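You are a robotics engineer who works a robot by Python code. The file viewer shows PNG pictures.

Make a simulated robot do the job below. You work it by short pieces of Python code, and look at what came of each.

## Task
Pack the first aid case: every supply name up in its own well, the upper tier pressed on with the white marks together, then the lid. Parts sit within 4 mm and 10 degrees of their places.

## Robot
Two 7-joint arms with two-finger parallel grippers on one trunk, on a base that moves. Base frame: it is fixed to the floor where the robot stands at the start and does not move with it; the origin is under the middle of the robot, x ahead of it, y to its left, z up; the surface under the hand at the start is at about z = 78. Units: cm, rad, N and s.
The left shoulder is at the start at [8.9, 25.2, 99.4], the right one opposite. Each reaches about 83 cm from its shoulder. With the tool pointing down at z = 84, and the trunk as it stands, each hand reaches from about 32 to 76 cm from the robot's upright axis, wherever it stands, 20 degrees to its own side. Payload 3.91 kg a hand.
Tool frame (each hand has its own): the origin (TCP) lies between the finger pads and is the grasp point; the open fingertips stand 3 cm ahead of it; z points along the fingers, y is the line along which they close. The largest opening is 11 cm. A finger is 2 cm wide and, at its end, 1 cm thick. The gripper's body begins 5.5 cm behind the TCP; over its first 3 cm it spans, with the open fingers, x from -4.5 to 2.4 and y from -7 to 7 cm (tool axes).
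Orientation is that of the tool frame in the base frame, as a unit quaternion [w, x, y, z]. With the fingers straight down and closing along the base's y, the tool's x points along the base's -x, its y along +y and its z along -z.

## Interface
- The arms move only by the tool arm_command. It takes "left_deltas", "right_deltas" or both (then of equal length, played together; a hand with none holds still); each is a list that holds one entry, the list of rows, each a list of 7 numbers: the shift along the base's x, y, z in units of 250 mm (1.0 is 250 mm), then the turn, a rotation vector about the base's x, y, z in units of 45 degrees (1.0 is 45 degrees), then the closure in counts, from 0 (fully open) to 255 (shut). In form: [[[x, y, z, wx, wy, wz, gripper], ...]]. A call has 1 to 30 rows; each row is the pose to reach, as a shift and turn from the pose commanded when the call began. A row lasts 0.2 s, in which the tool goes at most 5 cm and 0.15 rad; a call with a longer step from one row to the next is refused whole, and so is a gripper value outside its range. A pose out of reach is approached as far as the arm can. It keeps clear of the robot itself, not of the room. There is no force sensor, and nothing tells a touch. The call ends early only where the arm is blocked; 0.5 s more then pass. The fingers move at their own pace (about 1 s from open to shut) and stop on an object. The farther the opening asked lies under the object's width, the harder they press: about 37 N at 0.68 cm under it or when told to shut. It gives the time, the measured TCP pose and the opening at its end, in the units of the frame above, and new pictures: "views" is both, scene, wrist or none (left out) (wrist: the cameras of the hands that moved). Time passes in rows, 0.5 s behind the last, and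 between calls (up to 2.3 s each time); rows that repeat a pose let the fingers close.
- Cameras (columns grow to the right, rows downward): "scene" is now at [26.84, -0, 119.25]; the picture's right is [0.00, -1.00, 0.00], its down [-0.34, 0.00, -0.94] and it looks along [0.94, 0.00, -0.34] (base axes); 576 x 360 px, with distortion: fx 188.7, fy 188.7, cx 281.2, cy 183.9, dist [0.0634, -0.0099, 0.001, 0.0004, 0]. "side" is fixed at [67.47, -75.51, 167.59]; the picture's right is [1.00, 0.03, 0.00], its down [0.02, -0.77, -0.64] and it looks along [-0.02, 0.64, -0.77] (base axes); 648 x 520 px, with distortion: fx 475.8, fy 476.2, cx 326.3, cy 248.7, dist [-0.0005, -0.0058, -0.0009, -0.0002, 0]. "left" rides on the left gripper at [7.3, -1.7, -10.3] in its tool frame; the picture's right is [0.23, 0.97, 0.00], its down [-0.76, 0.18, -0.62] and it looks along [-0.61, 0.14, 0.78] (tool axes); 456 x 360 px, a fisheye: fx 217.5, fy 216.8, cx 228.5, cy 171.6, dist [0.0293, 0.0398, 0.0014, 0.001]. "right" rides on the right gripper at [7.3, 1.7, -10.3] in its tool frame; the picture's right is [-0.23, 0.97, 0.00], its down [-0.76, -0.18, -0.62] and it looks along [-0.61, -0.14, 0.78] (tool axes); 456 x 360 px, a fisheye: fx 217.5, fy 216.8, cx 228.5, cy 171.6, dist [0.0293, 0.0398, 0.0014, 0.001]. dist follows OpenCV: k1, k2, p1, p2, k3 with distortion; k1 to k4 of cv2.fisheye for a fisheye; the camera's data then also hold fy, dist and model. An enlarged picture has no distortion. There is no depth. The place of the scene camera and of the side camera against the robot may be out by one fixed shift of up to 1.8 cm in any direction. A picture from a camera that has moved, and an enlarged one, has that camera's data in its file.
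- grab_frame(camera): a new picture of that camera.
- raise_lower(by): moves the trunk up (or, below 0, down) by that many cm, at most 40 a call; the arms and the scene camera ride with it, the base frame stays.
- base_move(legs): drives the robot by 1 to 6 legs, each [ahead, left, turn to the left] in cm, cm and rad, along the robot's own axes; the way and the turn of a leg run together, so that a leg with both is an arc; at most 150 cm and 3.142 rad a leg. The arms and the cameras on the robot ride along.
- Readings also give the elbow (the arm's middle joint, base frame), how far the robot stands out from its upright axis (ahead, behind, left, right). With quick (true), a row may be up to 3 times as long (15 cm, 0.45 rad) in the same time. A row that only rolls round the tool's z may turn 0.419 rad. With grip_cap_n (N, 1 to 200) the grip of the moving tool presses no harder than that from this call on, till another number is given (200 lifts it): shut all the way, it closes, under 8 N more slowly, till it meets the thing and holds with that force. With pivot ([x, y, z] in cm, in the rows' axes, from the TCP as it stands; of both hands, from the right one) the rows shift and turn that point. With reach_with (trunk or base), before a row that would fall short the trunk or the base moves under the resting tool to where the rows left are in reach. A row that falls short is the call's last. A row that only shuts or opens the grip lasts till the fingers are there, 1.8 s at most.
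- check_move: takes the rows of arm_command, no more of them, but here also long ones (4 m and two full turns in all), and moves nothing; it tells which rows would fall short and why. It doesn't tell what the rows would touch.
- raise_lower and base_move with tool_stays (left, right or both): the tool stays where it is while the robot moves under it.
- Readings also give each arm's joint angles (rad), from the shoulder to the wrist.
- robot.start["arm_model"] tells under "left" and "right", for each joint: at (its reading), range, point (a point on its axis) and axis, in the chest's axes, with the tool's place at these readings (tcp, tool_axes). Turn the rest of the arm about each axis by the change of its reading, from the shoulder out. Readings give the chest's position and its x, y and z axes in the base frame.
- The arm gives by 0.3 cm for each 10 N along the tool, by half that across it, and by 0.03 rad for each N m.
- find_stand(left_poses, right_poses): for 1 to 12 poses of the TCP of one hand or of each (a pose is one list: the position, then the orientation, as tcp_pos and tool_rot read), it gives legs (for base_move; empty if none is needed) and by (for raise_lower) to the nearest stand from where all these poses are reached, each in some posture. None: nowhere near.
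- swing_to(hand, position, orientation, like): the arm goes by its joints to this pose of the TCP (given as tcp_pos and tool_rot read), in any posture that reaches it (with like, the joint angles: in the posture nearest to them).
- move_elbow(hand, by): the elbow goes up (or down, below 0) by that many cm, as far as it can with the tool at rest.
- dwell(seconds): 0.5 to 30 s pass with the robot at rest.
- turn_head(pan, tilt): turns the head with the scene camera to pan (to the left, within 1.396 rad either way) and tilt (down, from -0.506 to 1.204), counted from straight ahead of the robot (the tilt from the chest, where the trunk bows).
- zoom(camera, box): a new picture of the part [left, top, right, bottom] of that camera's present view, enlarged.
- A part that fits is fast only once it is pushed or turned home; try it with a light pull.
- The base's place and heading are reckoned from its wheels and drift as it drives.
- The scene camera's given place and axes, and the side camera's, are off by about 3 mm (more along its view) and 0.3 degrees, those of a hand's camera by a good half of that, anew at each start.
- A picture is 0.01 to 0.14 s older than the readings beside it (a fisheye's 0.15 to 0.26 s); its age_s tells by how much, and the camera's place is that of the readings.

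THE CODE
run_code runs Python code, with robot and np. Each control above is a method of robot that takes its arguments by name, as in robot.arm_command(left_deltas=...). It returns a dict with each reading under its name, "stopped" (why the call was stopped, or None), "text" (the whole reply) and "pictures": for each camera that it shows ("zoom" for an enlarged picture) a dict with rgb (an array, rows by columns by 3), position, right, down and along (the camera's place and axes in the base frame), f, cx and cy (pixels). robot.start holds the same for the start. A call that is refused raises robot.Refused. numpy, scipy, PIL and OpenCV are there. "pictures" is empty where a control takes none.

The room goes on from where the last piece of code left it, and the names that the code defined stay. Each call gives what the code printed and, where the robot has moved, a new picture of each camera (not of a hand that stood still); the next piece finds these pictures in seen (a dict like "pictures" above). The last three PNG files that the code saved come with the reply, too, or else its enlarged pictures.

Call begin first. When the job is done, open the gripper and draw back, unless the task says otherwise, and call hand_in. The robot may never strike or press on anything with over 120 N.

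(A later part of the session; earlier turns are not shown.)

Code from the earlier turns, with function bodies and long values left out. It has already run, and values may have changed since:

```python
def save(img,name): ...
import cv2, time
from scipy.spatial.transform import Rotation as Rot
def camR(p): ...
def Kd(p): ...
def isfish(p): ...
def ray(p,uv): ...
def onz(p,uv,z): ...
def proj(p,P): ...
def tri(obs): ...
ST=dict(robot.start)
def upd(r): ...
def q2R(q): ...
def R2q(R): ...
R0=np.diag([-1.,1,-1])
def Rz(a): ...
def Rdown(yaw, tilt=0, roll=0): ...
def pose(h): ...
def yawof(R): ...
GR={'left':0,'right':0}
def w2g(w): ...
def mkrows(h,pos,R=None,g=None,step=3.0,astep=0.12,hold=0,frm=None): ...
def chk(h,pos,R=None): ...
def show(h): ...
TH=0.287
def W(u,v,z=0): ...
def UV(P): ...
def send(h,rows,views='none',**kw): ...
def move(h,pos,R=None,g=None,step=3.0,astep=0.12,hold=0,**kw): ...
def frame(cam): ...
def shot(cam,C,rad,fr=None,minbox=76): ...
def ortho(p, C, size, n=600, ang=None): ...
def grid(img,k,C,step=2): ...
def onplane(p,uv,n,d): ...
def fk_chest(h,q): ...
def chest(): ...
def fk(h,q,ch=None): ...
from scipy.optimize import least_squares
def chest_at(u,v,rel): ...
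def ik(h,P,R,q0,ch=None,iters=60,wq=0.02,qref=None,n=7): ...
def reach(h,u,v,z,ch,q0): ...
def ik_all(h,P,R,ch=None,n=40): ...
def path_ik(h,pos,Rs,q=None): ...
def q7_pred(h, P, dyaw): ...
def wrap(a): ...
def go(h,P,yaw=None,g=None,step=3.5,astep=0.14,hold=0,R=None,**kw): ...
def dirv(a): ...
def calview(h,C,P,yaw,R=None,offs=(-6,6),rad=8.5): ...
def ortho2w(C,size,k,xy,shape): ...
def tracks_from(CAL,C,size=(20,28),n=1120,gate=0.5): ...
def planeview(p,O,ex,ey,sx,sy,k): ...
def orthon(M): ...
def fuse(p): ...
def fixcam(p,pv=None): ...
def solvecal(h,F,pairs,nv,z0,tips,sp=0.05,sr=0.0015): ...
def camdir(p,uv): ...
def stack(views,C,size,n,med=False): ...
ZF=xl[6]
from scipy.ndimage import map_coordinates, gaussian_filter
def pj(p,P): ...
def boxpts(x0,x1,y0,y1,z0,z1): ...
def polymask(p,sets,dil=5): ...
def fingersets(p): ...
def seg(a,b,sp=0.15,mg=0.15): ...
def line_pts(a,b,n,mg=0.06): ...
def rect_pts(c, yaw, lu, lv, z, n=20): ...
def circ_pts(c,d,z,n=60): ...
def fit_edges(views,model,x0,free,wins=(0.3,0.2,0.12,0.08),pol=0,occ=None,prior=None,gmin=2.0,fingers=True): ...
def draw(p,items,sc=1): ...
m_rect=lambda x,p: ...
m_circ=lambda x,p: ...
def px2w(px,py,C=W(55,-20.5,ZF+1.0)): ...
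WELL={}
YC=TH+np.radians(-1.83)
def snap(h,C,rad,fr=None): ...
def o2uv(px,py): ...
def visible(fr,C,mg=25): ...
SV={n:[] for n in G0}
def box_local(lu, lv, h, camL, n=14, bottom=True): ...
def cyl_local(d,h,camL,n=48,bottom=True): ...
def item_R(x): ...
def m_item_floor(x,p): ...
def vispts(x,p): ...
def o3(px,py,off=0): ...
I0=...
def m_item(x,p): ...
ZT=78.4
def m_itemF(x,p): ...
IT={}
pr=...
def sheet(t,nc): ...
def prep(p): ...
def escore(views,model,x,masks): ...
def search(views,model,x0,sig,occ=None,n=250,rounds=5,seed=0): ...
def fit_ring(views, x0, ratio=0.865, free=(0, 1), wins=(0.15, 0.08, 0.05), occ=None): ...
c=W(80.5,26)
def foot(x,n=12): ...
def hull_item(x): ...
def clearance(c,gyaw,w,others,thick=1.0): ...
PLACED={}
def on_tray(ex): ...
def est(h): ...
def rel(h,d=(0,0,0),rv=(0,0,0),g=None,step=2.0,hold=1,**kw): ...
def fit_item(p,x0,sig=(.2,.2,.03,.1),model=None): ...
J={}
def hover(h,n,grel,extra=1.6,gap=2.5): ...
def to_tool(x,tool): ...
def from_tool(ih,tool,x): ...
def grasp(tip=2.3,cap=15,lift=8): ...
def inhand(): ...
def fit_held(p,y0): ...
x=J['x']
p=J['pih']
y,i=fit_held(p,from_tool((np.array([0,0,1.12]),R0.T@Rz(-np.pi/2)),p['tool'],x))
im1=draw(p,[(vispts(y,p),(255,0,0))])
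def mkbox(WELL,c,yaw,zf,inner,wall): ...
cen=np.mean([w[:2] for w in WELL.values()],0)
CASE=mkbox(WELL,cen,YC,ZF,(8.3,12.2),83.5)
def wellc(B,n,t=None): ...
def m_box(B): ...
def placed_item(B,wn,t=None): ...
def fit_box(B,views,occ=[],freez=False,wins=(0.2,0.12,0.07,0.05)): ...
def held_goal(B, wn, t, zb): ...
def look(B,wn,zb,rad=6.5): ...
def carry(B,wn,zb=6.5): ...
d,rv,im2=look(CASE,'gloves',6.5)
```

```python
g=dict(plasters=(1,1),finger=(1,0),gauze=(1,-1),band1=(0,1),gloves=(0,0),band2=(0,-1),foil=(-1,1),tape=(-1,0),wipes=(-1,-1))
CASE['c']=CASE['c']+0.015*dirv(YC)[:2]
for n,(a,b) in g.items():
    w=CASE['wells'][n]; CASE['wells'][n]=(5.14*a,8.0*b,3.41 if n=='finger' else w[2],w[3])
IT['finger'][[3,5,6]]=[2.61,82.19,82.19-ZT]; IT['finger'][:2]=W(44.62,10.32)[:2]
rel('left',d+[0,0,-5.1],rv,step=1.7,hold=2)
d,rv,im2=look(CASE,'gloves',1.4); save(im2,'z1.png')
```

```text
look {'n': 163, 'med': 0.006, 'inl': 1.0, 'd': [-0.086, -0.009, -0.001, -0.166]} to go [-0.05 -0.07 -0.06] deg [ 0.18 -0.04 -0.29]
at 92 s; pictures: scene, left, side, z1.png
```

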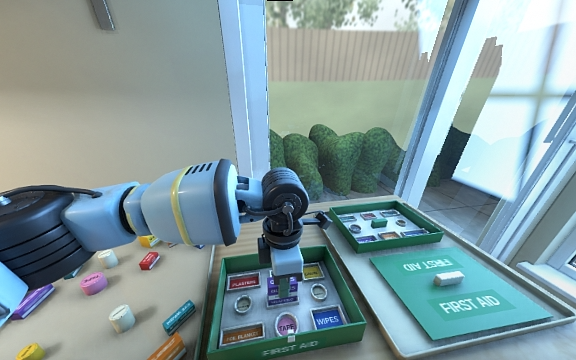

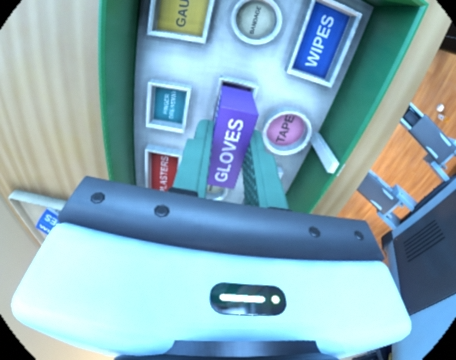

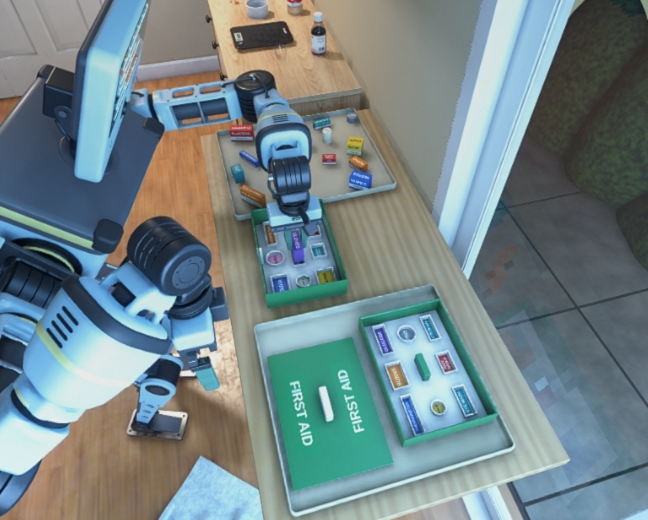

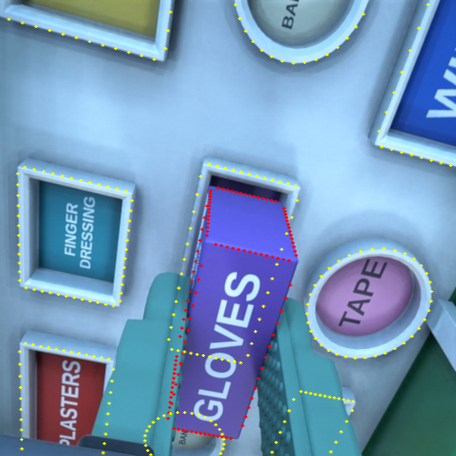

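```python
rel('left',d,rv*[0,0,1],hold=1)
rel('left',[0,0,-0.9],step=0.3,hold=1)
d,rv,im1=look(CASE,'gloves',0.5)
if np.abs(d).max()<0.2:
    rel('left',[0,0,d[2]-0.45],step=0.3,hold=1)
d,rv,im2=look(CASE,'gloves',0.05); save(np.hstack([im1,im2]),'z1.png')
```

```text
look {'n': 139, 'med': 0.015, 'inl': 0.68, 'd': [-0.03, 0.002, -0.001, -0.139]} to go [-0.08 -0.01  0.09] deg [-0.33 -0.04  0.21]
look {'n': 160, 'med': 0.006, 'inl': 1.0, 'd': [-0.019, 0.045, -0.001, -0.216]} to go [ 0.02  0.07 -0.09] deg [-0.46 -0.17  0.2 ]
at 94 s; pictures: scene, left, side, z1.png
```

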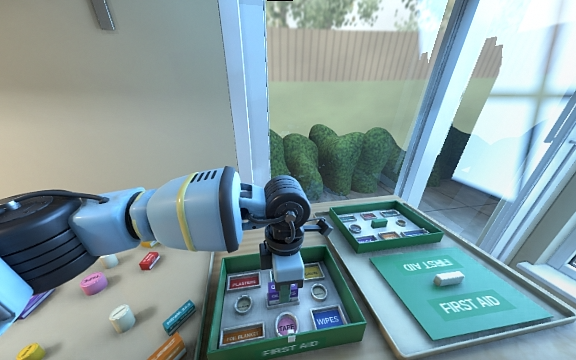

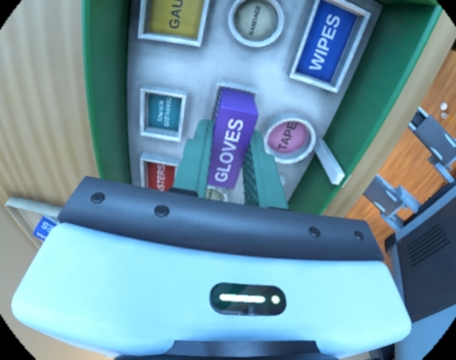

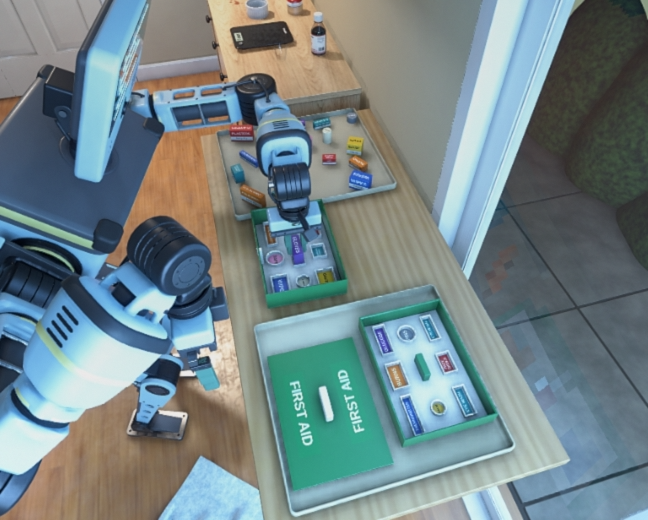

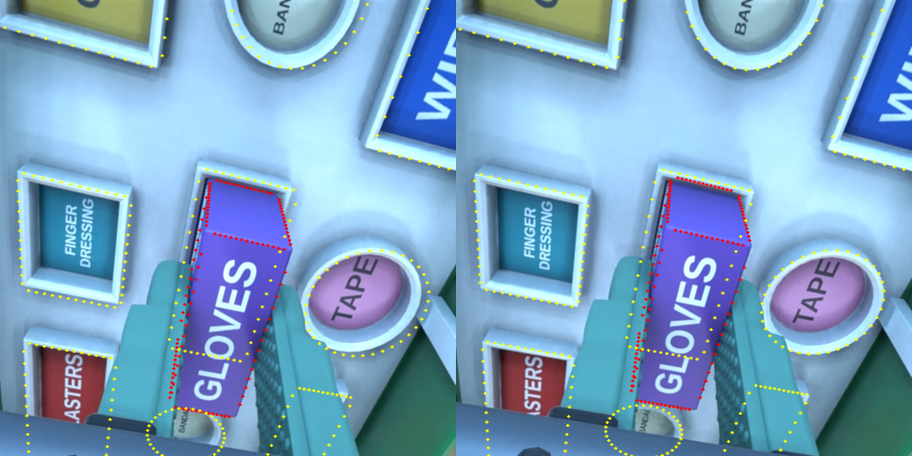

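```python
def fit_box(B,views,occ=[],freez=False,wins=(0.12,0.07,0.05),starts=None):
    occ=occ+[hull_item(placed_item(B,wn)) for wn in B['filled']]+B.get('occ',lambda:[])()
    t0=np.r_[B['c'],B['yaw'],B['zf']]; best=None; m=m_box(B)
    for s in (starts or [(0,0),(.15,0),(-.15,0),(0,.15),(0,-.15),(.25,.25),(-.25,.25),(.25,-.25),(-.25,-.25)]):
        t,i=fit_edges(views,m,t0+[s[0],s[1],0,0],[0,1,2,3] if freez else [0,1,2],wins=wins,occ=occ,prior=[.02,.02,.5,.3])
        sc=i['n']*i['inl']*(1-3*i['med'])
        if best is None or sc>best[0]: best=(sc,t,i)
    _,t,i=best; i['d']=np.round(t-t0,3).tolist()
    return t,i
def release(extra=0.7,up=7):
    h,n,B,wn=J['h'],J['n'],J['B'],J['wn']
    rel(h,g=w2g(ST[h+'_gripper_width']+extra),hold=3); print('opened to',ST[h+'_gripper_width'])
    rel(h,[0,0,2.4],step=0.8,hold=0); rel(h,[0,0,up-2.4],hold=2)
    B['filled'][wn]=n; PLACED[n]=wn
    return verify(B,wn,h)
def verify(B,wn,h):
    p=snap(h,wellc(B,wn)+[0,0,2],7); t,i=fit_box(B,[p],freez=True); x=placed_item(B,wn,t)
    if x[4]==0: y,i2=fit_ring([p],x,free=(0,1))
    else: y,i2=fit_edges([p],lambda z,p_:(lambda o:(o[0],o[1],o[2]&(o[0][:,2]>t[3]+1.3)))(m_item(z,p_)),x,[0,1,2,5],wins=(0.15,0.08,0.05),prior=pr)
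    print('verify box',i,'| item off',np.round(y[[0,1,5]]-x[[0,1,5]],2),'yaw %.1f'%np.degrees(y[2]-x[2]),i2)
    Pm,_,V=m_box(B)(t,p)
    return draw(p,[(vispts(x,p),(255,0,0)),(Pm[V],(255,255,0))])
rel('left',[0,0,-0.08])
save(release(),'z1.png')
```

```text
opened to 3.01
verify box {'n': 191, 'med': 0.004, 'inl': 0.99, 'd': [0.0, 0.009, -0.003, -0.041]} | item off [ 0.06  0.08 -0.26] yaw -0.3 {'n': 55, 'med': 0.005, 'inl': 0.85}
at 99 s; pictures: scene, left, side, z1.png
```

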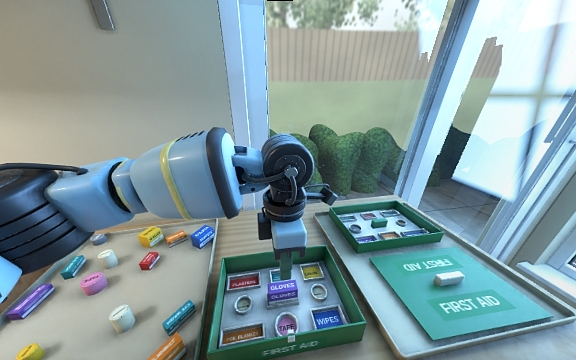

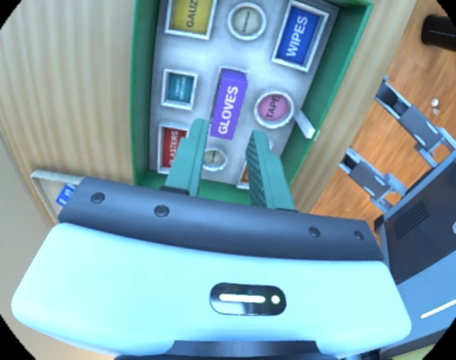

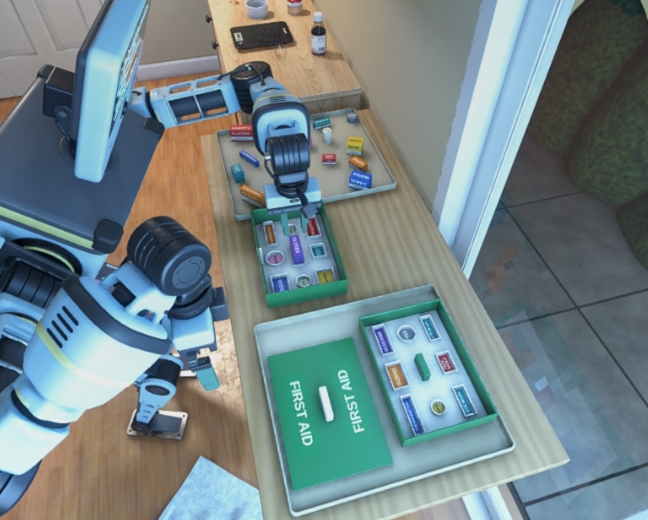

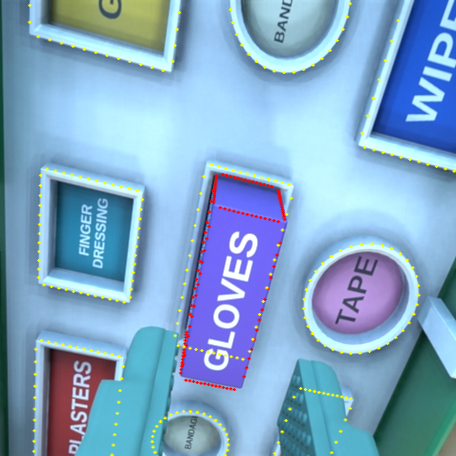

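```python
class Abort(Exception): pass
PICS=[]
def fit_item(p,x0,sig=(.2,.2,.03,.1),model=None):
    x0=np.array(x0,float); rd=x0[4]==0; model=model or m_itemF
    if rd: x,i=fit_ring([p],x0,ratio=RING,wins=(0.3,0.15,0.08,0.05))
    else:
        x,s=search([p],model,x0,[sig[0],sig[1],sig[2],0,0,sig[3],0],n=100)
        x,i=fit_edges([p],model,x,[0,1,2,5],wins=(0.07,0.04),prior=pr)
    J['fi']=i; LAST['fi']=i
    return x,i
LAST={}; RING=0.847
def look(B,wn,zb,rad=6.5):
    h=J['h']; p=snap(h,wellc(B,wn)+[0,0,1.5],rad); y=from_tool(J['ih'],p['tool'],J['x'])
    t,i=fit_box(B,[p],[hull_item(y)],freez=True); P,Rt=held_goal(B,wn,t,zb); p0,R_=p['tool']
    d=P-p0; rv=Rot.from_matrix(Rt@R_.T).as_rotvec(); print('look',zb,i,'to go',d,'deg',np.degrees(rv))
    Pm,_,V=m_box(B)(t,p); J['t']=t; J['li']=i; J['pl']=p
    im=draw(p,[(vispts(y,p),(255,0,0)),(Pm[V],(255,255,0))])
    if i['inl']<0.8 or i['n']<30: PICS.append(im); raise Abort('poor well fit')
    return d,rv,im
def pick(h,n,grel,extra=1.6,tip=2.3,cap=15):
    x0=IT[n].copy(); PICS.append(hover(h,n,grel,extra))
    if LAST['fi']['inl']<0.8 or np.linalg.norm(J['x'][:2]-x0[:2])>0.6: raise Abort('poor item fit')
    PICS.append(grasp(tip,cap))
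    if abs(ST[h+'_gripper_width']-J['wid'])>0.3: raise Abort('width')
def approach(B,wn,z0=6.5):
    h=J['h']; carry(B,wn,z0); d,rv,im=look(B,wn,z0)
    if np.abs(d).max()>0.6: PICS.append(im); raise Abort('far off')
    rel(h,d,rv,hold=0); rel(h,[0,0,1.4-z0],step=1.3,hold=2)
    for k in range(3):
        d,rv,im=look(B,wn,1.4)
        if np.linalg.norm(d[:2])<0.06 and abs(rv[2])<0.007: break
        if k<2: rel(h,d*[0.85,0.85,0.6],rv*[0.5,0.5,0.7],hold=2)
    J['d']=d; PICS.append(im)
def insert(extra=0.7,zend=-0.05):
    h,B,wn=J['h'],J['B'],J['wn']; d=J['d']
    if np.linalg.norm(d[:2])>0.13: raise Abort('not aligned')
    rel(h,[d[0]*.6,d[1]*.6,d[2]-0.4],hold=0); rel(h,[0,0,-0.6],step=0.3,hold=1)
    d,rv,im=look(B,wn,0.4)
    if np.abs(d).max()>0.25: PICS.append(im); raise Abort('off in the well')
    rel(h,[0,0,d[2]-0.4+zend],step=0.25,hold=0)
    PICS.append(release(extra))
def run(*steps):
    PICS.clear()
    try:
        for f in steps: f()
    except Abort as e: print('ABORT',e)
    if PICS: save(sheet([cv2.resize(i,(380,380),interpolation=cv2.INTER_AREA) for i in PICS],min(4,len(PICS))),'z1.png')
run(lambda:pick('left','foil',90),lambda:approach(CASE,'foil'))
```

```text
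clear {}
foil shift [-0.07  0.01] dyaw -0.3 top 82.49 {'n': 125, 'med': 0.013, 'inl': 0.97}
left pos [45.02 13.29 87.95] yaw 148.1 z [-0.003, 0.011, -1.0] w 5.82 q [2.361, 0.937, -1.522, 2.32, -1.368, 1.651, 0.834] elb [36.59, 42.62, 104.35]
closed at 1.75 TCP err [0.12 0.17 0.02]
in hand [-0.05 -0.    1.32] was [0.   0.   1.21] turn [0.   0.14 0.  ] {'n': 77, 'med': 0.002, 'inl': 1.0, 'pitch': 0.14} w 1.75
left pos [50.75  1.84 90.65] yaw 104.7 z [-0.0, 0.003, -1.0] w 1.75 q [2.328, 0.525, -1.452, 1.983, -1.384, 1.696, 0.161] elb [44.95, 31.82, 105.15]
look 6.5 {'n': 86, 'med': 0.017, 'inl': 0.94, 'd': [0.082, 0.234, 0.018, 0.079]} to go [ 0.   -0.03  0.1 ] deg [-0.01  0.02  0.92]
look 1.4 {'n': 77, 'med': 0.006, 'inl': 0.95, 'd': [-0.046, 0.159, -0.002, -0.129]} to go [-0.05  0.07 -0.22] deg [ 0.09 -0.01 -1.03]
look 1.4 {'n': 76, 'med': 0.006, 'inl': 0.97, 'd': [-0.095, 0.154, -0.001, -0.063]} to go [-0.04  0.05 -0.05] deg [ 0.02  0.12 -0.48]
look 1.4 {'n': 75, 'med': 0.006, 'inl': 0.99, 'd': [-0.06, 0.109, -0.0, -0.094]} to go [-0.04 -0.06 -0.05] deg [ 0.05  0.03 -0.01]
at 113 s; pictures: scene, left, side, z1.png
```

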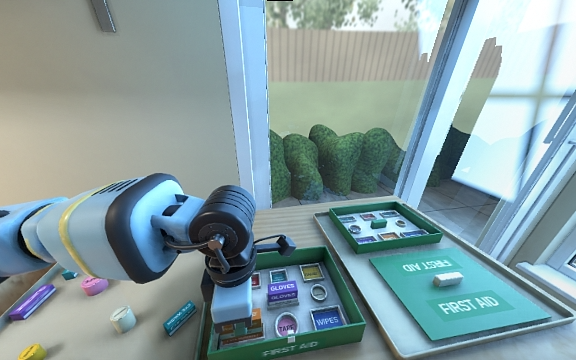

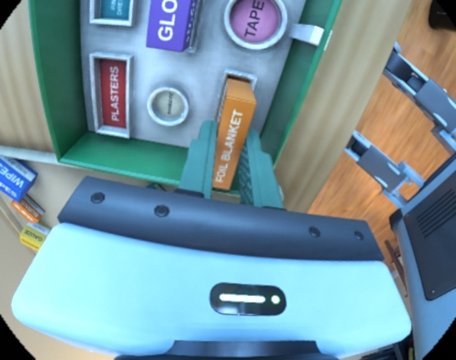

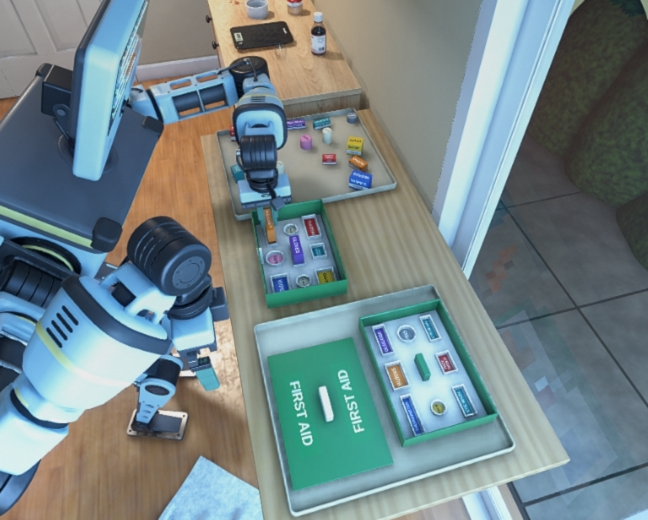

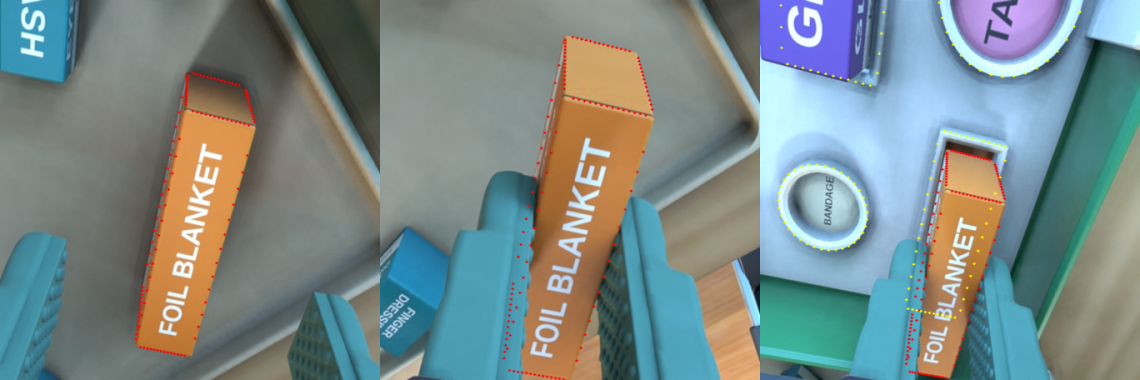

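```python
def fit_box(B,views,occ=[],freez=False,wins=(0.12,0.07,0.05),starts=None,yp=None):
    occ=occ+[hull_item(placed_item(B,wn)) for wn in B['filled']]+B.get('occ',lambda:[])()
    t0=np.r_[B['c'],B['yaw'],B['zf']]; best=None; m=m_box(B); yp=B.get('yp',4) if yp is None else yp
    for s in (starts or [(0,0),(.15,0),(-.15,0),(0,.15),(0,-.15),(.25,.25),(-.25,.25),(.25,-.25),(-.25,-.25)]):
        try: t,i=fit_edges(views,m,t0+[s[0],s[1],0,0],[0,1,2,3] if freez else [0,1,2],wins=wins,occ=occ,prior=[.02,.02,yp,.3])
        except ValueError: continue
        sc=i['n']*i['inl']*(1-15*i['med'])
        if best is None or sc>best[0]: best=(sc,t,i)
    _,t,i=best; i['d']=np.round(t-t0,3).tolist()
    return t,i
run(insert,lambda:pick('left','plasters',90),lambda:approach(CASE,'plasters'))
```

```text
look 0.4 {'n': 74, 'med': 0.005, 'inl': 0.99, 'd': [-0.084, 0.106, -0.0, -0.336]} to go [ 0.01 -0.04 -0.19] deg [0.05 0.05 0.02]
opened to 2.46
verify box {'n': 85, 'med': 0.007, 'inl': 0.95, 'd': [-0.081, 0.177, -0.0, -0.013]} | item off [ 0.01 -0.02 -0.02] yaw 0.3 {'n': 72, 'med': 0.006, 'inl': 0.94}
clear {}
plasters shift [0.04 0.01] dyaw -0.2 top 82.29 {'n': 120, 'med': 0.014, 'inl': 0.93}
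left pos [38.61 40.04 87.56] yaw 0.8 z [-0.006, 0.004, -1.0] w 6.85 q [2.039, 1.812, -1.232, 2.243, -1.424, 1.703, -2.679] elb [9.95, 50.75, 102.13]
closed at 2.76 TCP err [-0.15  0.06  0.07]
in hand [-0.13 -0.04  1.45] was [0.   0.   1.41] turn [0.   0.74 0.  ] {'n': 78, 'med': 0.009, 'inl': 0.88, 'pitch': 0.74} w 2.76
left pos [60.68  4.02 90.24] yaw 104.6 z [0.001, 0.012, -1.0] w 2.76 q [2.314, 0.48, -1.452, 1.62, -1.461, 1.749, -0.164] elb [46.02, 30.38, 103.95]
look 6.5 {'n': 83, 'med': 0.009, 'inl': 1.0, 'd': [0.014, 0.09, 0.001, -0.083]} to go [0.07 0.22 0.16] deg [0.06 0.24 0.01]
look 1.4 {'n': 85, 'med': 0.007, 'inl': 0.99, 'd': [-0.009, 0.128, -0.003, -0.07]} to go [-0.01 -0.03 -0.03] deg [-0.26 -0.08 -0.36]
at 136 s; pictures: scene, left, side, z1.png
```

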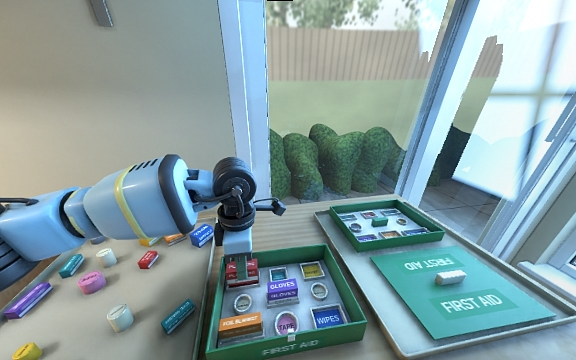

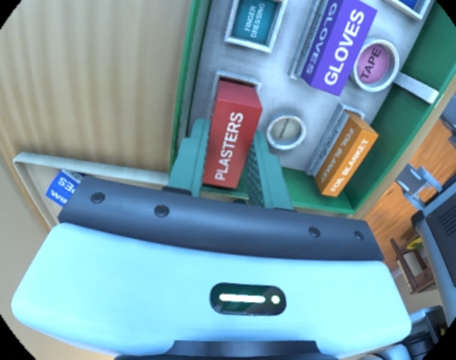

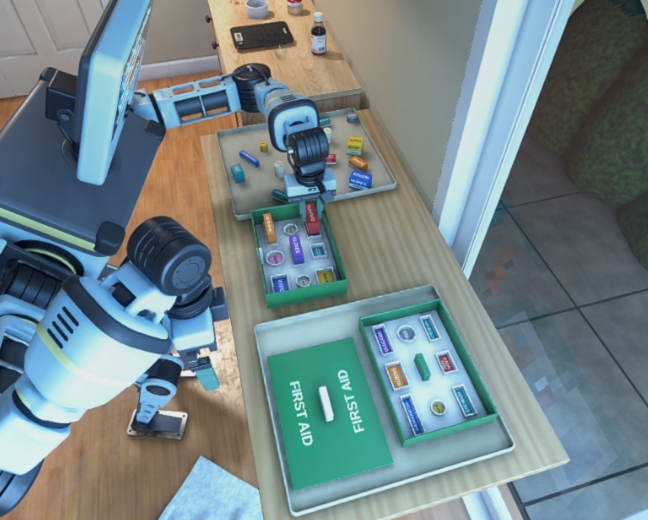

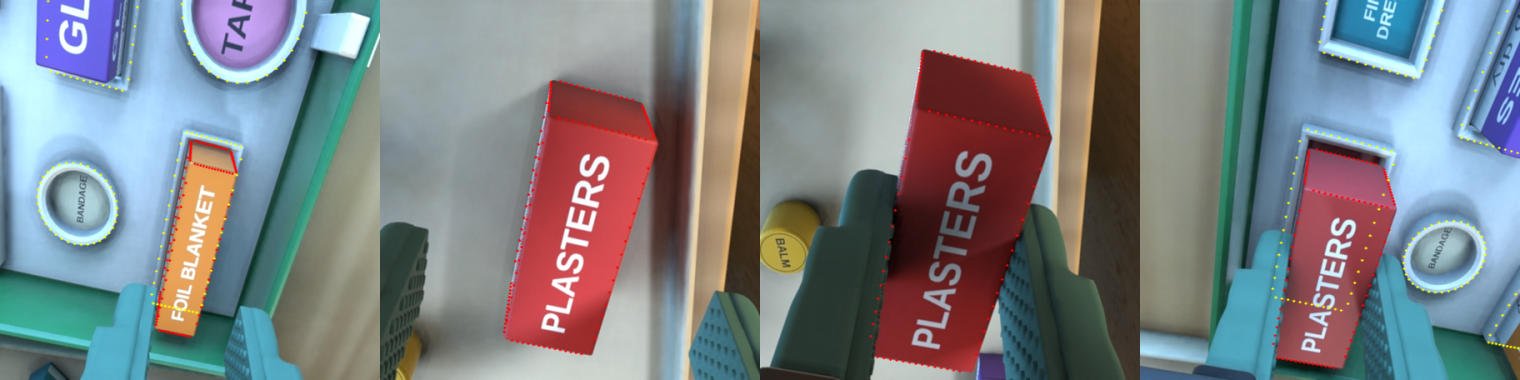

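```python
run(insert,lambda:pick('left','wipes',90,extra=1.4),lambda:approach(CASE,'wipes'))
```

```text
look 0.4 {'n': 84, 'med': 0.007, 'inl': 1.0, 'd': [-0.016, 0.111, -0.001, -0.097]} to go [-0.05 -0.04 -0.19] deg [-0.29 -0.13 -0.29]
opened to 3.42
verify box {'n': 96, 'med': 0.005, 'inl': 0.97, 'd': [0.077, 0.086, -0.003, 0.018]} | item off [0.04 0.   0.05] yaw 0.5 {'n': 76, 'med': 0.006, 'inl': 0.97}
clear {'burns': 1.95}
WARN q7 -3.0514073764486955
['left hand out of reach, approached as far as the arm can: row 1 (row 1: joint 7 at its end (1 is at the shoulder); short by 0.5 cm and 0.017 rad)']
wipes shift [ 0.07 -0.08] dyaw -0.1 top 82.12 {'n': 97, 'med': 0.007, 'inl': 0.82}
left pos [73.15 20.28 90.42] yaw -20.4 z [-0.001, -0.004, -1.0] w 7.01 q [2.286, 0.527, -1.417, 1.012, -1.606, 1.778, -3.011] elb [45.27, 31.99, 102.82]
closed at 3.14 TCP err [-0.06  0.13  0.01]
['left hand out of reach, approached as far as the arm can: row 4 (row 4: joint 7 at its end (1 is at the shoulder); short by 0.7 cm and 0.0 rad)']
in hand [-0.17 -0.02  1.54] was [0.   0.   1.58] turn [ 0.   -0.06  0.  ] {'n': 75, 'med': 0.005, 'inl': 0.97, 'pitch': -0.06} w 3.14
left pos [ 54.9  -13.94  90.4 ] yaw 104.2 z [0.0, -0.003, -1.0] w 3.14 q [2.368, 0.037, -1.48, 1.461, -1.412, 1.682, 0.117] elb [47.82, 15.93, 105.52]
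look 6.5 {'n': 65, 'med': 0.002, 'inl': 1.0, 'd': [-0.094, -0.048, -0.003, -0.123]} to go [-0.16  0.02  0.02] deg [0.15 0.05 0.24]
look 1.4 {'n': 62, 'med': 0.003, 'inl': 1.0, 'd': [-0.101, 0.003, -0.001, -0.158]} to go [ 0.08 -0.06 -0.09] deg [ 0.1  -0.52 -0.05]
look 1.4 {'n': 61, 'med': 0.003, 'inl': 1.0, 'd': [-0.056, -0.046, -0.0, -0.153]} to go [ 0.01  0.04 -0.06] deg [ 0.07  0.04 -0.07]
at 159 s; pictures: scene, left, side, z1.png
```

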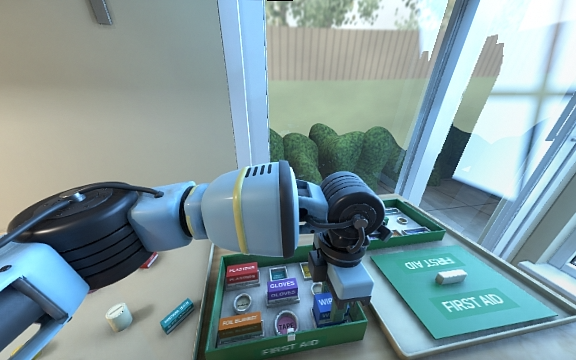

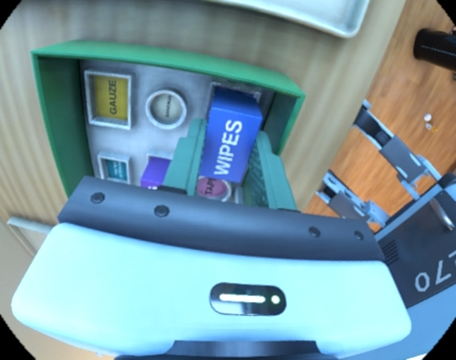

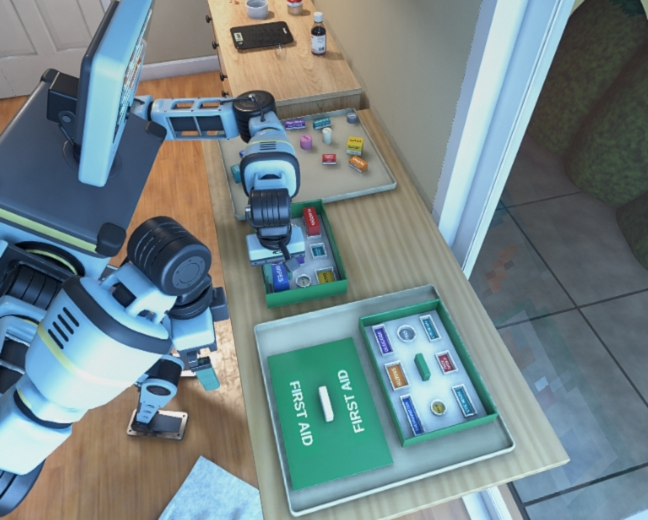

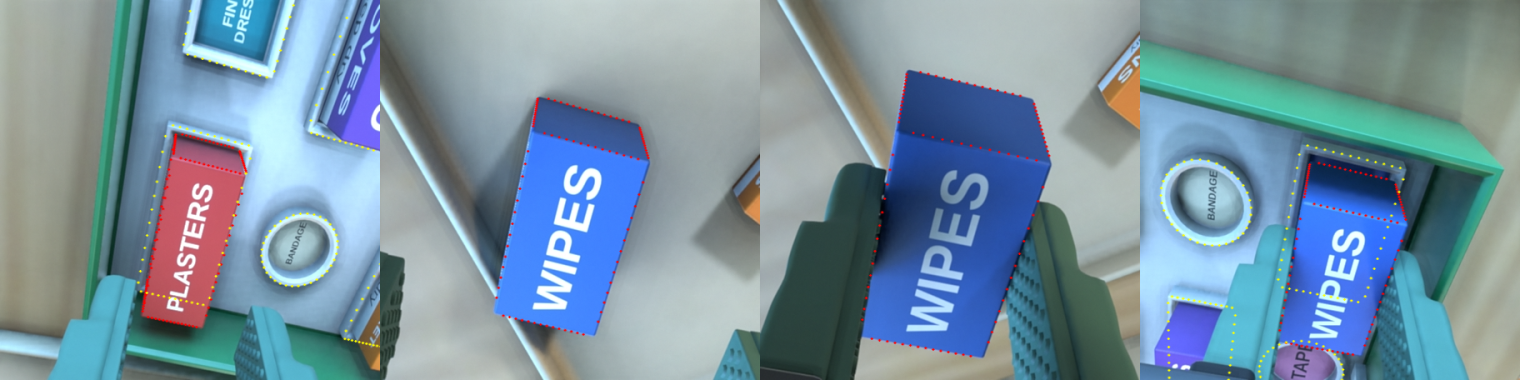

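```python
p=snap('left',wellc(CASE,'wipes')+[0,0,1]-2*dirv(YC+np.pi/2),3.5); y=from_tool(J['ih'],p['tool'],J['x']); Pm,_,V=m_box(CASE)(J['t'],p)
save(draw(p,[(vispts(y,p),(255,0,0)),(Pm[V],(255,255,0))],2),'z1.png')
```

```text
at 159 s; pictures: z1.png
```

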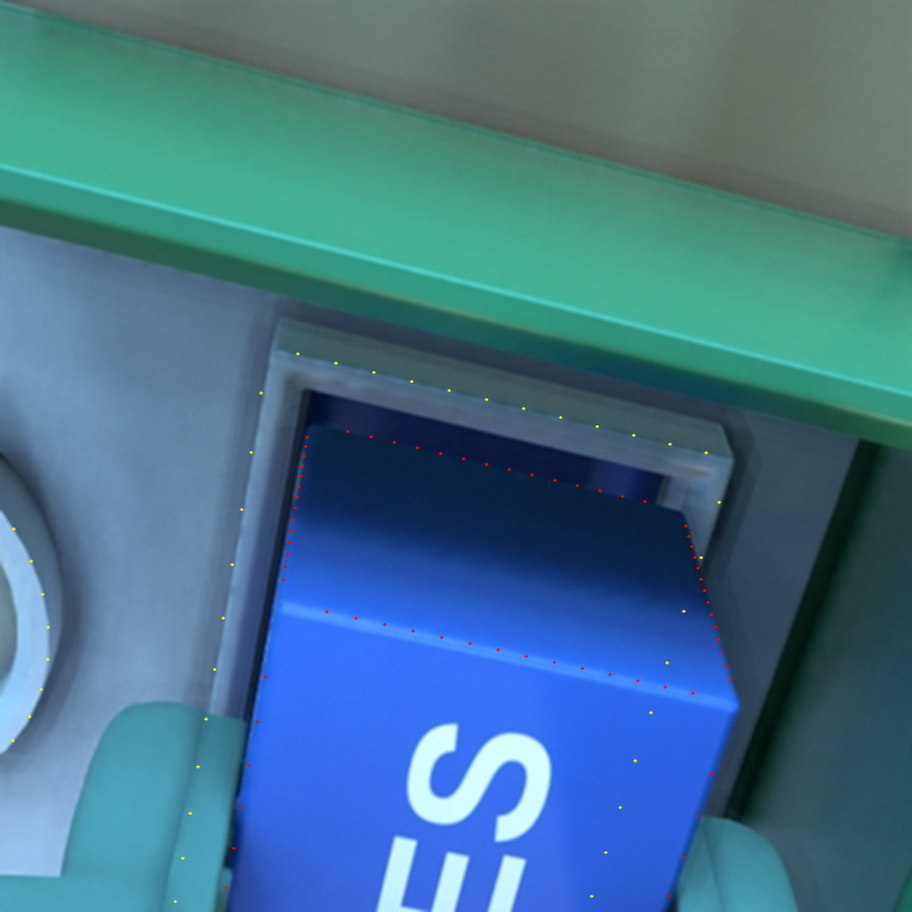

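```python
_send=send
def send(h,rows,views='none',**kw):
    r=_send(h,rows,views,**kw)
    m=[l for l in r['text'].split('\n') if 'out of reach' in l or 'block' in l]
    if (m or r['stopped']) and STRICT[0]: raise Abort(str(m)+str(r['stopped']))
    return r
STRICT=[True]
run(lambda:insert(0.55),lambda:pick('left','gauze',180,extra=1.6),lambda:approach(CASE,'gauze'))
```

```text
look 0.4 {'n': 58, 'med': 0.003, 'inl': 1.0, 'd': [0.016, -0.11, -0.002, -0.14]} to go [-0.02 -0.01 -0.05] deg [ 0.06  0.07 -0.15]
opened to 3.71
verify box {'n': 80, 'med': 0.008, 'inl': 0.99, 'd': [-0.04, -0.074, -0.0, -0.033]} | item off [-0.01 -0.01  0.06] yaw 0.2 {'n': 76, 'med': 0.006, 'inl': 1.0}
clear {}
gauze shift [0.08 0.12] dyaw -0.1 top 82.37 {'n': 98, 'med': 0.011, 'inl': 1.0}
left pos [72.07 35.13 87.99] yaw 78.6 z [0.005, 0.007, -1.0] w 8.18 q [2.286, 0.738, -1.492, 0.934, -1.607, 1.719, -1.578] elb [41.58, 37.94, 102.57]
closed at 4.11 TCP err [ 0.01 -0.21 -0.09]
in hand [-0.13 -0.01  1.35] was [0.   0.   1.33] turn [-0.    0.37  0.  ] {'n': 69, 'med': 0.006, 'inl': 1.0, 'pitch': 0.37} w 4.11
left pos [ 65.13 -10.92  90.67] yaw -165.5 z [-0.008, -0.013, -1.0] w 4.11 q [2.344, -0.003, -1.491, 1.052, -1.468, 1.705, 1.323] elb [48.04, 14.33, 105.16]
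look 6.5 {'n': 39, 'med': 0.005, 'inl': 0.85, 'd': [-0.061, 0.061, -0.007, -0.133]} to go [-0.32 -0.16 -0.21] deg [ 0.66 -0.15 -0.33]
look 1.4 {'n': 40, 'med': 0.012, 'inl': 0.95, 'd': [0.258, -0.014, 0.01, 0.161]} to go [0.59 0.08 0.3 ] deg [-0.42  0.29  0.51]
look 1.4 {'n': 39, 'med': 0.005, 'inl': 0.95, 'd': [-0.027, -0.081, -0.003, -0.108]} to go [-0.19 -0.17 -0.1 ] deg [-0.28 -0.24 -0.12]
look 1.4 {'n': 39, 'med': 0.005, 'inl': 0.97, 'd': [0.009, -0.082, -0.003, -0.174]} to go [-0.09  0.03 -0.02] deg [ 0.2  -0.17 -0.06]
at 183 s; pictures: scene, left, side, z1.png
```

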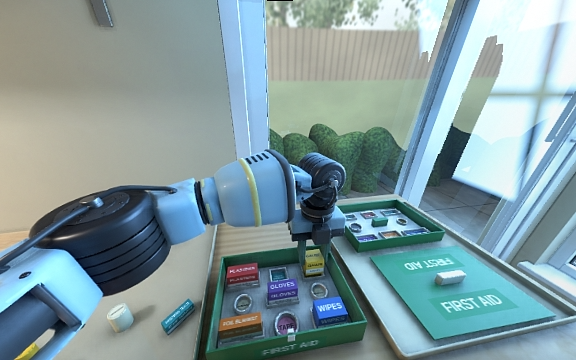

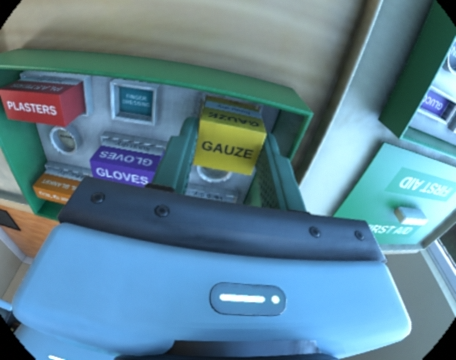

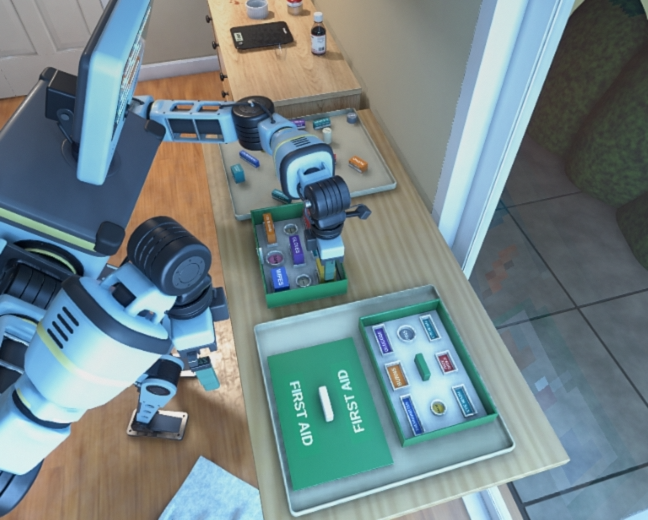

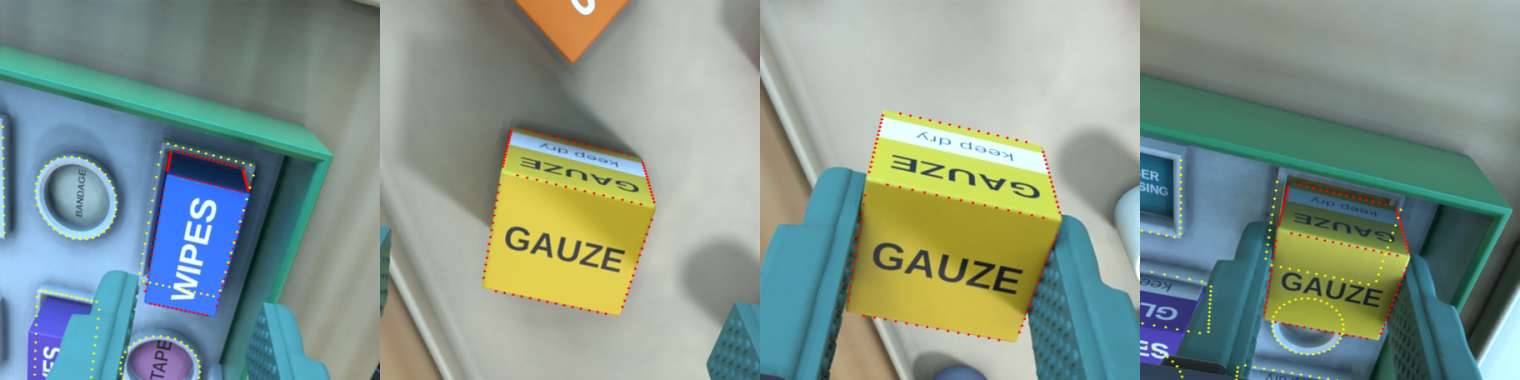

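```python
pa=snap('left',wellc(CASE,'gauze')+[0,0,1]+1.5*dirv(YC),3.2); pb=snap('left',wellc(CASE,'finger')+[0,0,1],4); pc=snap('left',wellc(CASE,'band2')+[0,0,1],3)
y=from_tool(J['ih'],pa['tool'],J['x'])
t,i=fit_box(CASE,[pa,pb,pc],[hull_item(y)],freez=True); P,Rt=held_goal(CASE,'gauze',t,1.4); print(i,P-pa['tool'][0])
def ov(p,B,t,y=None,sc=1):
    Pm,_,V=m_box(B)(t,p); return draw(p,([(vispts(y,p),(255,0,0))] if y is not None else [])+[(Pm[V],(255,255,0))],sc)
save(np.hstack([np.clip(ov(p,CASE,t,y)*1.4,0,255).astype(np.uint8) for p in(pa,pb,pc)]),'z1.png')
```

```text
{'n': 69, 'med': 0.007, 'inl': 1.0, 'd': [-0.016, -0.097, -0.003, -0.202]} [-0.11  0.02 -0.05]
at 183 s; pictures: z1.png
```

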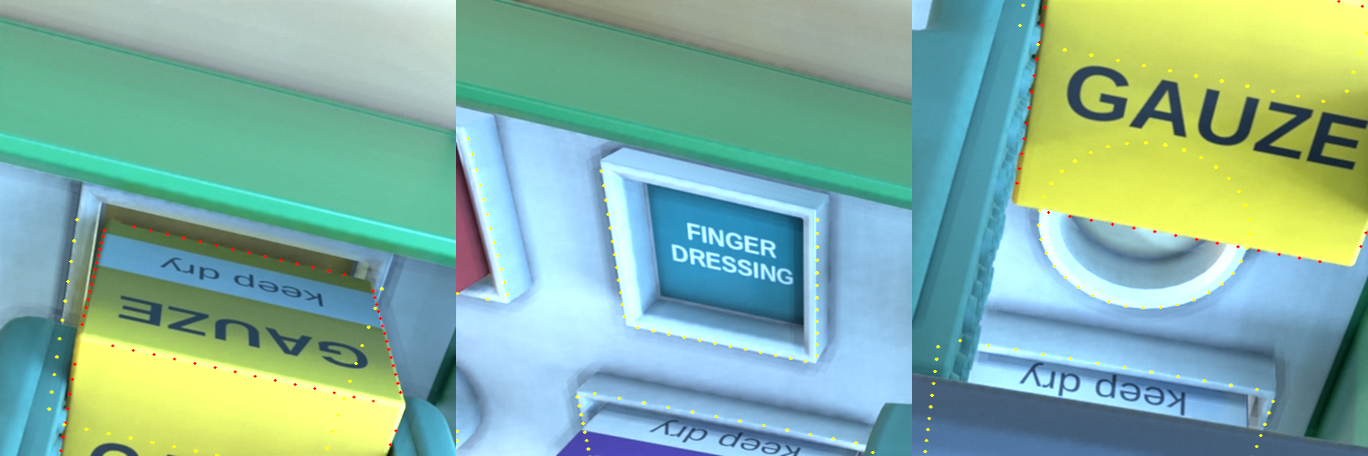

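```python
CASE['inner']=(8.45,12.35)
def fit_box(B,views,occ=[],freez=False,wins=(0.12,0.07,0.05),starts=None,yp=None,dz=-0.1):
    occ=occ+[hull_item(placed_item(B,wn)) for wn in B['filled']]+B.get('occ',lambda:[])()
    t0=np.r_[B['c'],B['yaw'],B['zf']]; best=None; m=m_box(B); yp=B.get('yp',4) if yp is None else yp
    for s in (starts or [(0,0),(.13,0),(-.13,0),(0,.13),(0,-.13),(.17,.17),(-.17,.17),(.17,-.17),(-.17,-.17)]):
        try: t,i=fit_edges(views,m,t0+[s[0],s[1],0,dz*freez],[0,1,2,3] if freez else [0,1,2],wins=wins,occ=occ,prior=[.02,.02,yp,.3])
        except ValueError: continue
        sc=i['n']*i['inl']*(1-15*i['med'])
        if best is None or sc>best[0]: best=(sc,t,i)
    _,t,i=best; i['d']=np.round(t-t0,3).tolist()
    return t,i
def look(B,wn,zb,rad=6.0):
    h=J['h']; fr=frame(h); p0,Rt=pose(h); C=wellc(B,wn)+[0,0,1.2]
    p=snap(h,C,rad,fr); vs=[p]+[snap(h,C+s*6.5*Rt[:,1],5.5,fr) for s in(-1,1) if np.all(np.abs(Rz(-B['yaw'])[:2,:2]@((C+s*6.5*Rt[:,1])[:2]-B['c']))<np.array(B['inner']))]
    y=from_tool(J['ih'],p['tool'],J['x'])
    t,i=fit_box(B,vs,[hull_item(y)],freez=True); P,Rt=held_goal(B,wn,t,zb); p0,R_=p['tool']
    d=P-p0; rv=Rot.from_matrix(Rt@R_.T).as_rotvec(); print('look',zb,i,'to go',d,'deg',np.degrees(rv))
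    J['t']=t; J['li']=i; J['pl']=p; im=ov(p,B,t,y)
    if i['inl']<0.8 or i['n']<30 or np.linalg.norm(i['d'][:2])>0.3: PICS.append(im); raise Abort('poor well fit')
    return d,rv,im
def realign():
    h,B,wn=J['h'],J['B'],J['wn']
    for k in range(3):
        d,rv,im=look(B,wn,1.4)
        if np.linalg.norm(d[:2])>0.35: PICS.append(im); raise Abort('large correction')
        if np.linalg.norm(d[:2])<0.07 and abs(rv[2])<0.008: break
        if k<2: rel(h,d*[0.85,0.85,0.6],rv*[0.5,0.5,0.7],hold=2)
    J['d']=d; PICS.append(im)
def approach(B,wn,z0=6.5):
    h=J['h']; carry(B,wn,z0); d,rv,im=look(B,wn,z0)
    if np.abs(d).max()>0.6: PICS.append(im); raise Abort('far off')
    rel(h,d,rv,hold=0); rel(h,[0,0,1.4-z0],step=1.3,hold=2); realign()
print(clearance(IT['tape'],IT['tape'][2]+np.pi,5,on_tray('tape')))
run(realign,insert,lambda:PICS.append(hover('left','tape',180,1.5)))
```

```text
{}
look 1.4 {'n': 108, 'med': 0.01, 'inl': 0.95, 'd': [-0.031, -0.085, -0.004, -0.217]} to go [-0.13  0.02 -0.06] deg [ 0.2  -0.17 -0.08]
look 1.4 {'n': 111, 'med': 0.011, 'inl': 0.97, 'd': [0.072, -0.078, -0.002, -0.095]} to go [ 0.1   0.06 -0.05] deg [ 0.17  0.27 -0.11]
look 1.4 {'n': 112, 'med': 0.013, 'inl': 1.0, 'd': [0.078, -0.052, -0.002, -0.104]} to go [ 0.1  -0.04  0.03] deg [-0.15  0.03 -0.03]
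look 0.4 {'n': 113, 'med': 0.011, 'inl': 0.99, 'd': [0.062, -0.047, -0.003, -0.186]} to go [-0.03 -0.05 -0.13] deg [-0.11  0.02 -0.07]
opened to 4.81
verify box {'n': 75, 'med': 0.004, 'inl': 0.99, 'd': [-0.06, -0.112, -0.002, -0.123]} | item off [0.07 0.09 0.06] yaw 0.4 {'n': 76, 'med': 0.011, 'inl': 0.89}
clear {}
tape shift [-0.26 -0.01] dyaw 0.0 top 81.55 {'n': 72, 'med': 0.005, 'inl': 1.0}
left pos [57.63 37.03 86.99] yaw 37.6 z [0.002, 0.001, -1.0] w 7.52 q [2.189, 1.222, -1.374, 1.686, -1.553, 1.759, -2.019] elb [29.57, 47.82, 100.09]
at 196 s; pictures: scene, left, side, z1.png
```

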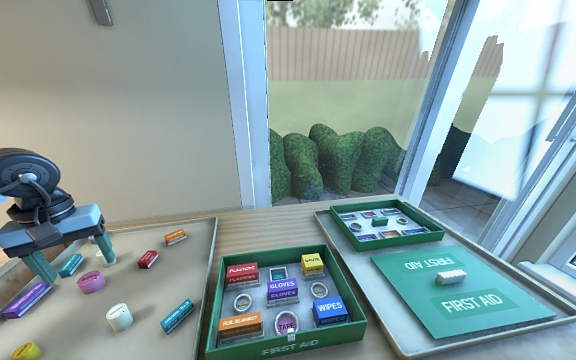

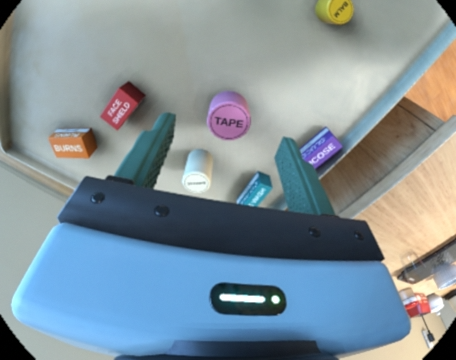

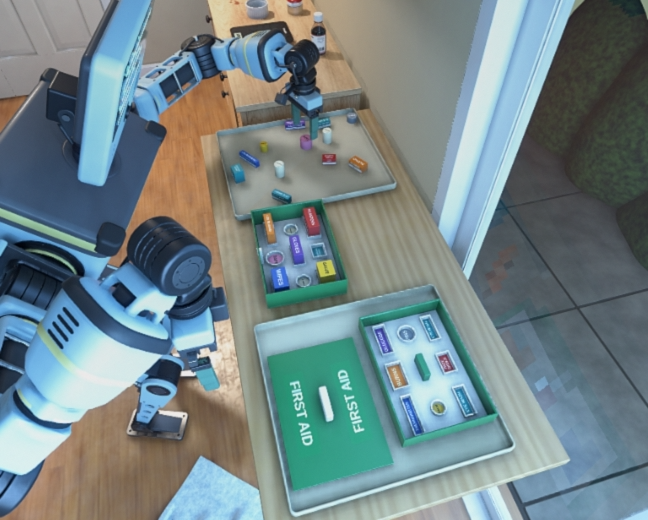

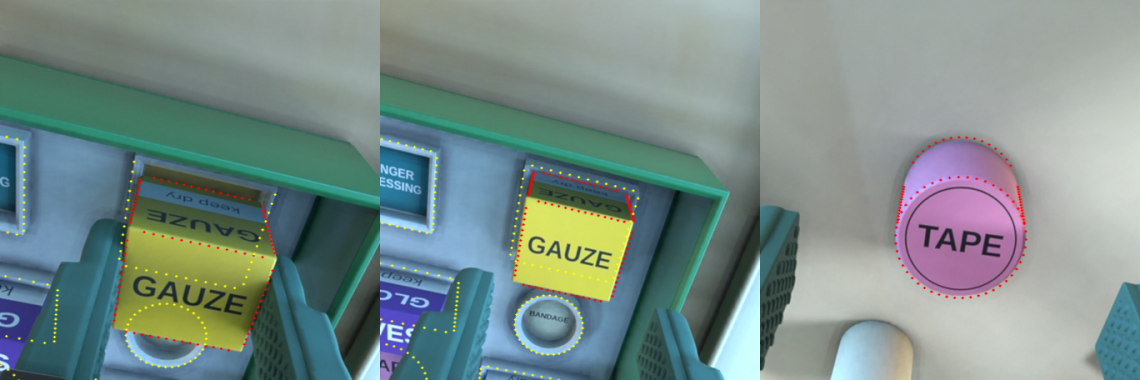

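```python
x=J['x'].copy(); p=J['p']
for n,vs in(('tape',SV['tape']),('tape',SV['tape']+[p]),('bandA',SV['bandA']),('bandB',SV['bandB'])):
    x0=IT[n].copy(); y,i=fit_ring(vs,x0,ratio=0.85,free=(0,1,3,5),wins=(0.3,0.2,0.15,0.1)); print(n,y,'ring',y[3]*0.85,i)
y,i=fit_ring([p],x,ratio=0.85,free=(0,1,5)); print(y,i)
for v in SV['tape']:
    y,i=fit_ring([v],IT['tape'],ratio=0.85,free=(0,1,5)); print(y,i)
for n in('bandA','bandB'):
  for v in SV[n]:
    y,i=fit_ring([v],IT[n],ratio=0.85,free=(0,1,5)); print(n,y,i)
```

```text
tape [57.87 37.2   3.8   3.5   0.   81.55  3.15] ring 2.977998687637811 {'n': 144, 'med': 0.011, 'inl': 0.69}
tape [57.86 37.2   3.8   3.51  0.   81.52  3.15] ring 2.9799360775050787 {'n': 216, 'med': 0.035, 'inl': 0.47}
bandA [63.86 39.67  0.97  2.58  0.   82.56  4.15] ring 2.1904188605587103 {'n': 144, 'med': 0.01, 'inl': 0.67}
bandB [51.01 24.46  4.18  2.59  0.   82.44  4.04] ring 2.1982204068470876 {'n': 144, 'med': 0.005, 'inl': 1.0}
[57.65 37.22  3.8   3.5   0.   81.43  3.15] {'n': 72, 'med': 0.001, 'inl': 1.0}
[57.82 37.21  3.8   3.5   0.   81.64  3.15] {'n': 72, 'med': 0.0, 'inl': 1.0}
[57.89 37.19  3.8   3.5   0.   81.57  3.15] {'n': 72, 'med': 0.001, 'inl': 1.0}
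bandA [63.92 39.83  0.97  2.6   0.   82.36  4.15] {'n': 72, 'med': 0.001, 'inl': 1.0}
bandA [63.79 39.68  0.97  2.6   0.   82.33  4.15] {'n': 72, 'med': 0.001, 'inl': 1.0}
bandB [51.08 24.48  4.18  2.6   0.   82.33  4.04] {'n': 72, 'med': 0.001, 'inl': 1.0}
bandB [50.98 24.4   4.18  2.6   0.   82.29  4.04] {'n': 72, 'med': 0.0, 'inl': 1.0}
at 196 s; pictures: none, as the robot has not moved
```

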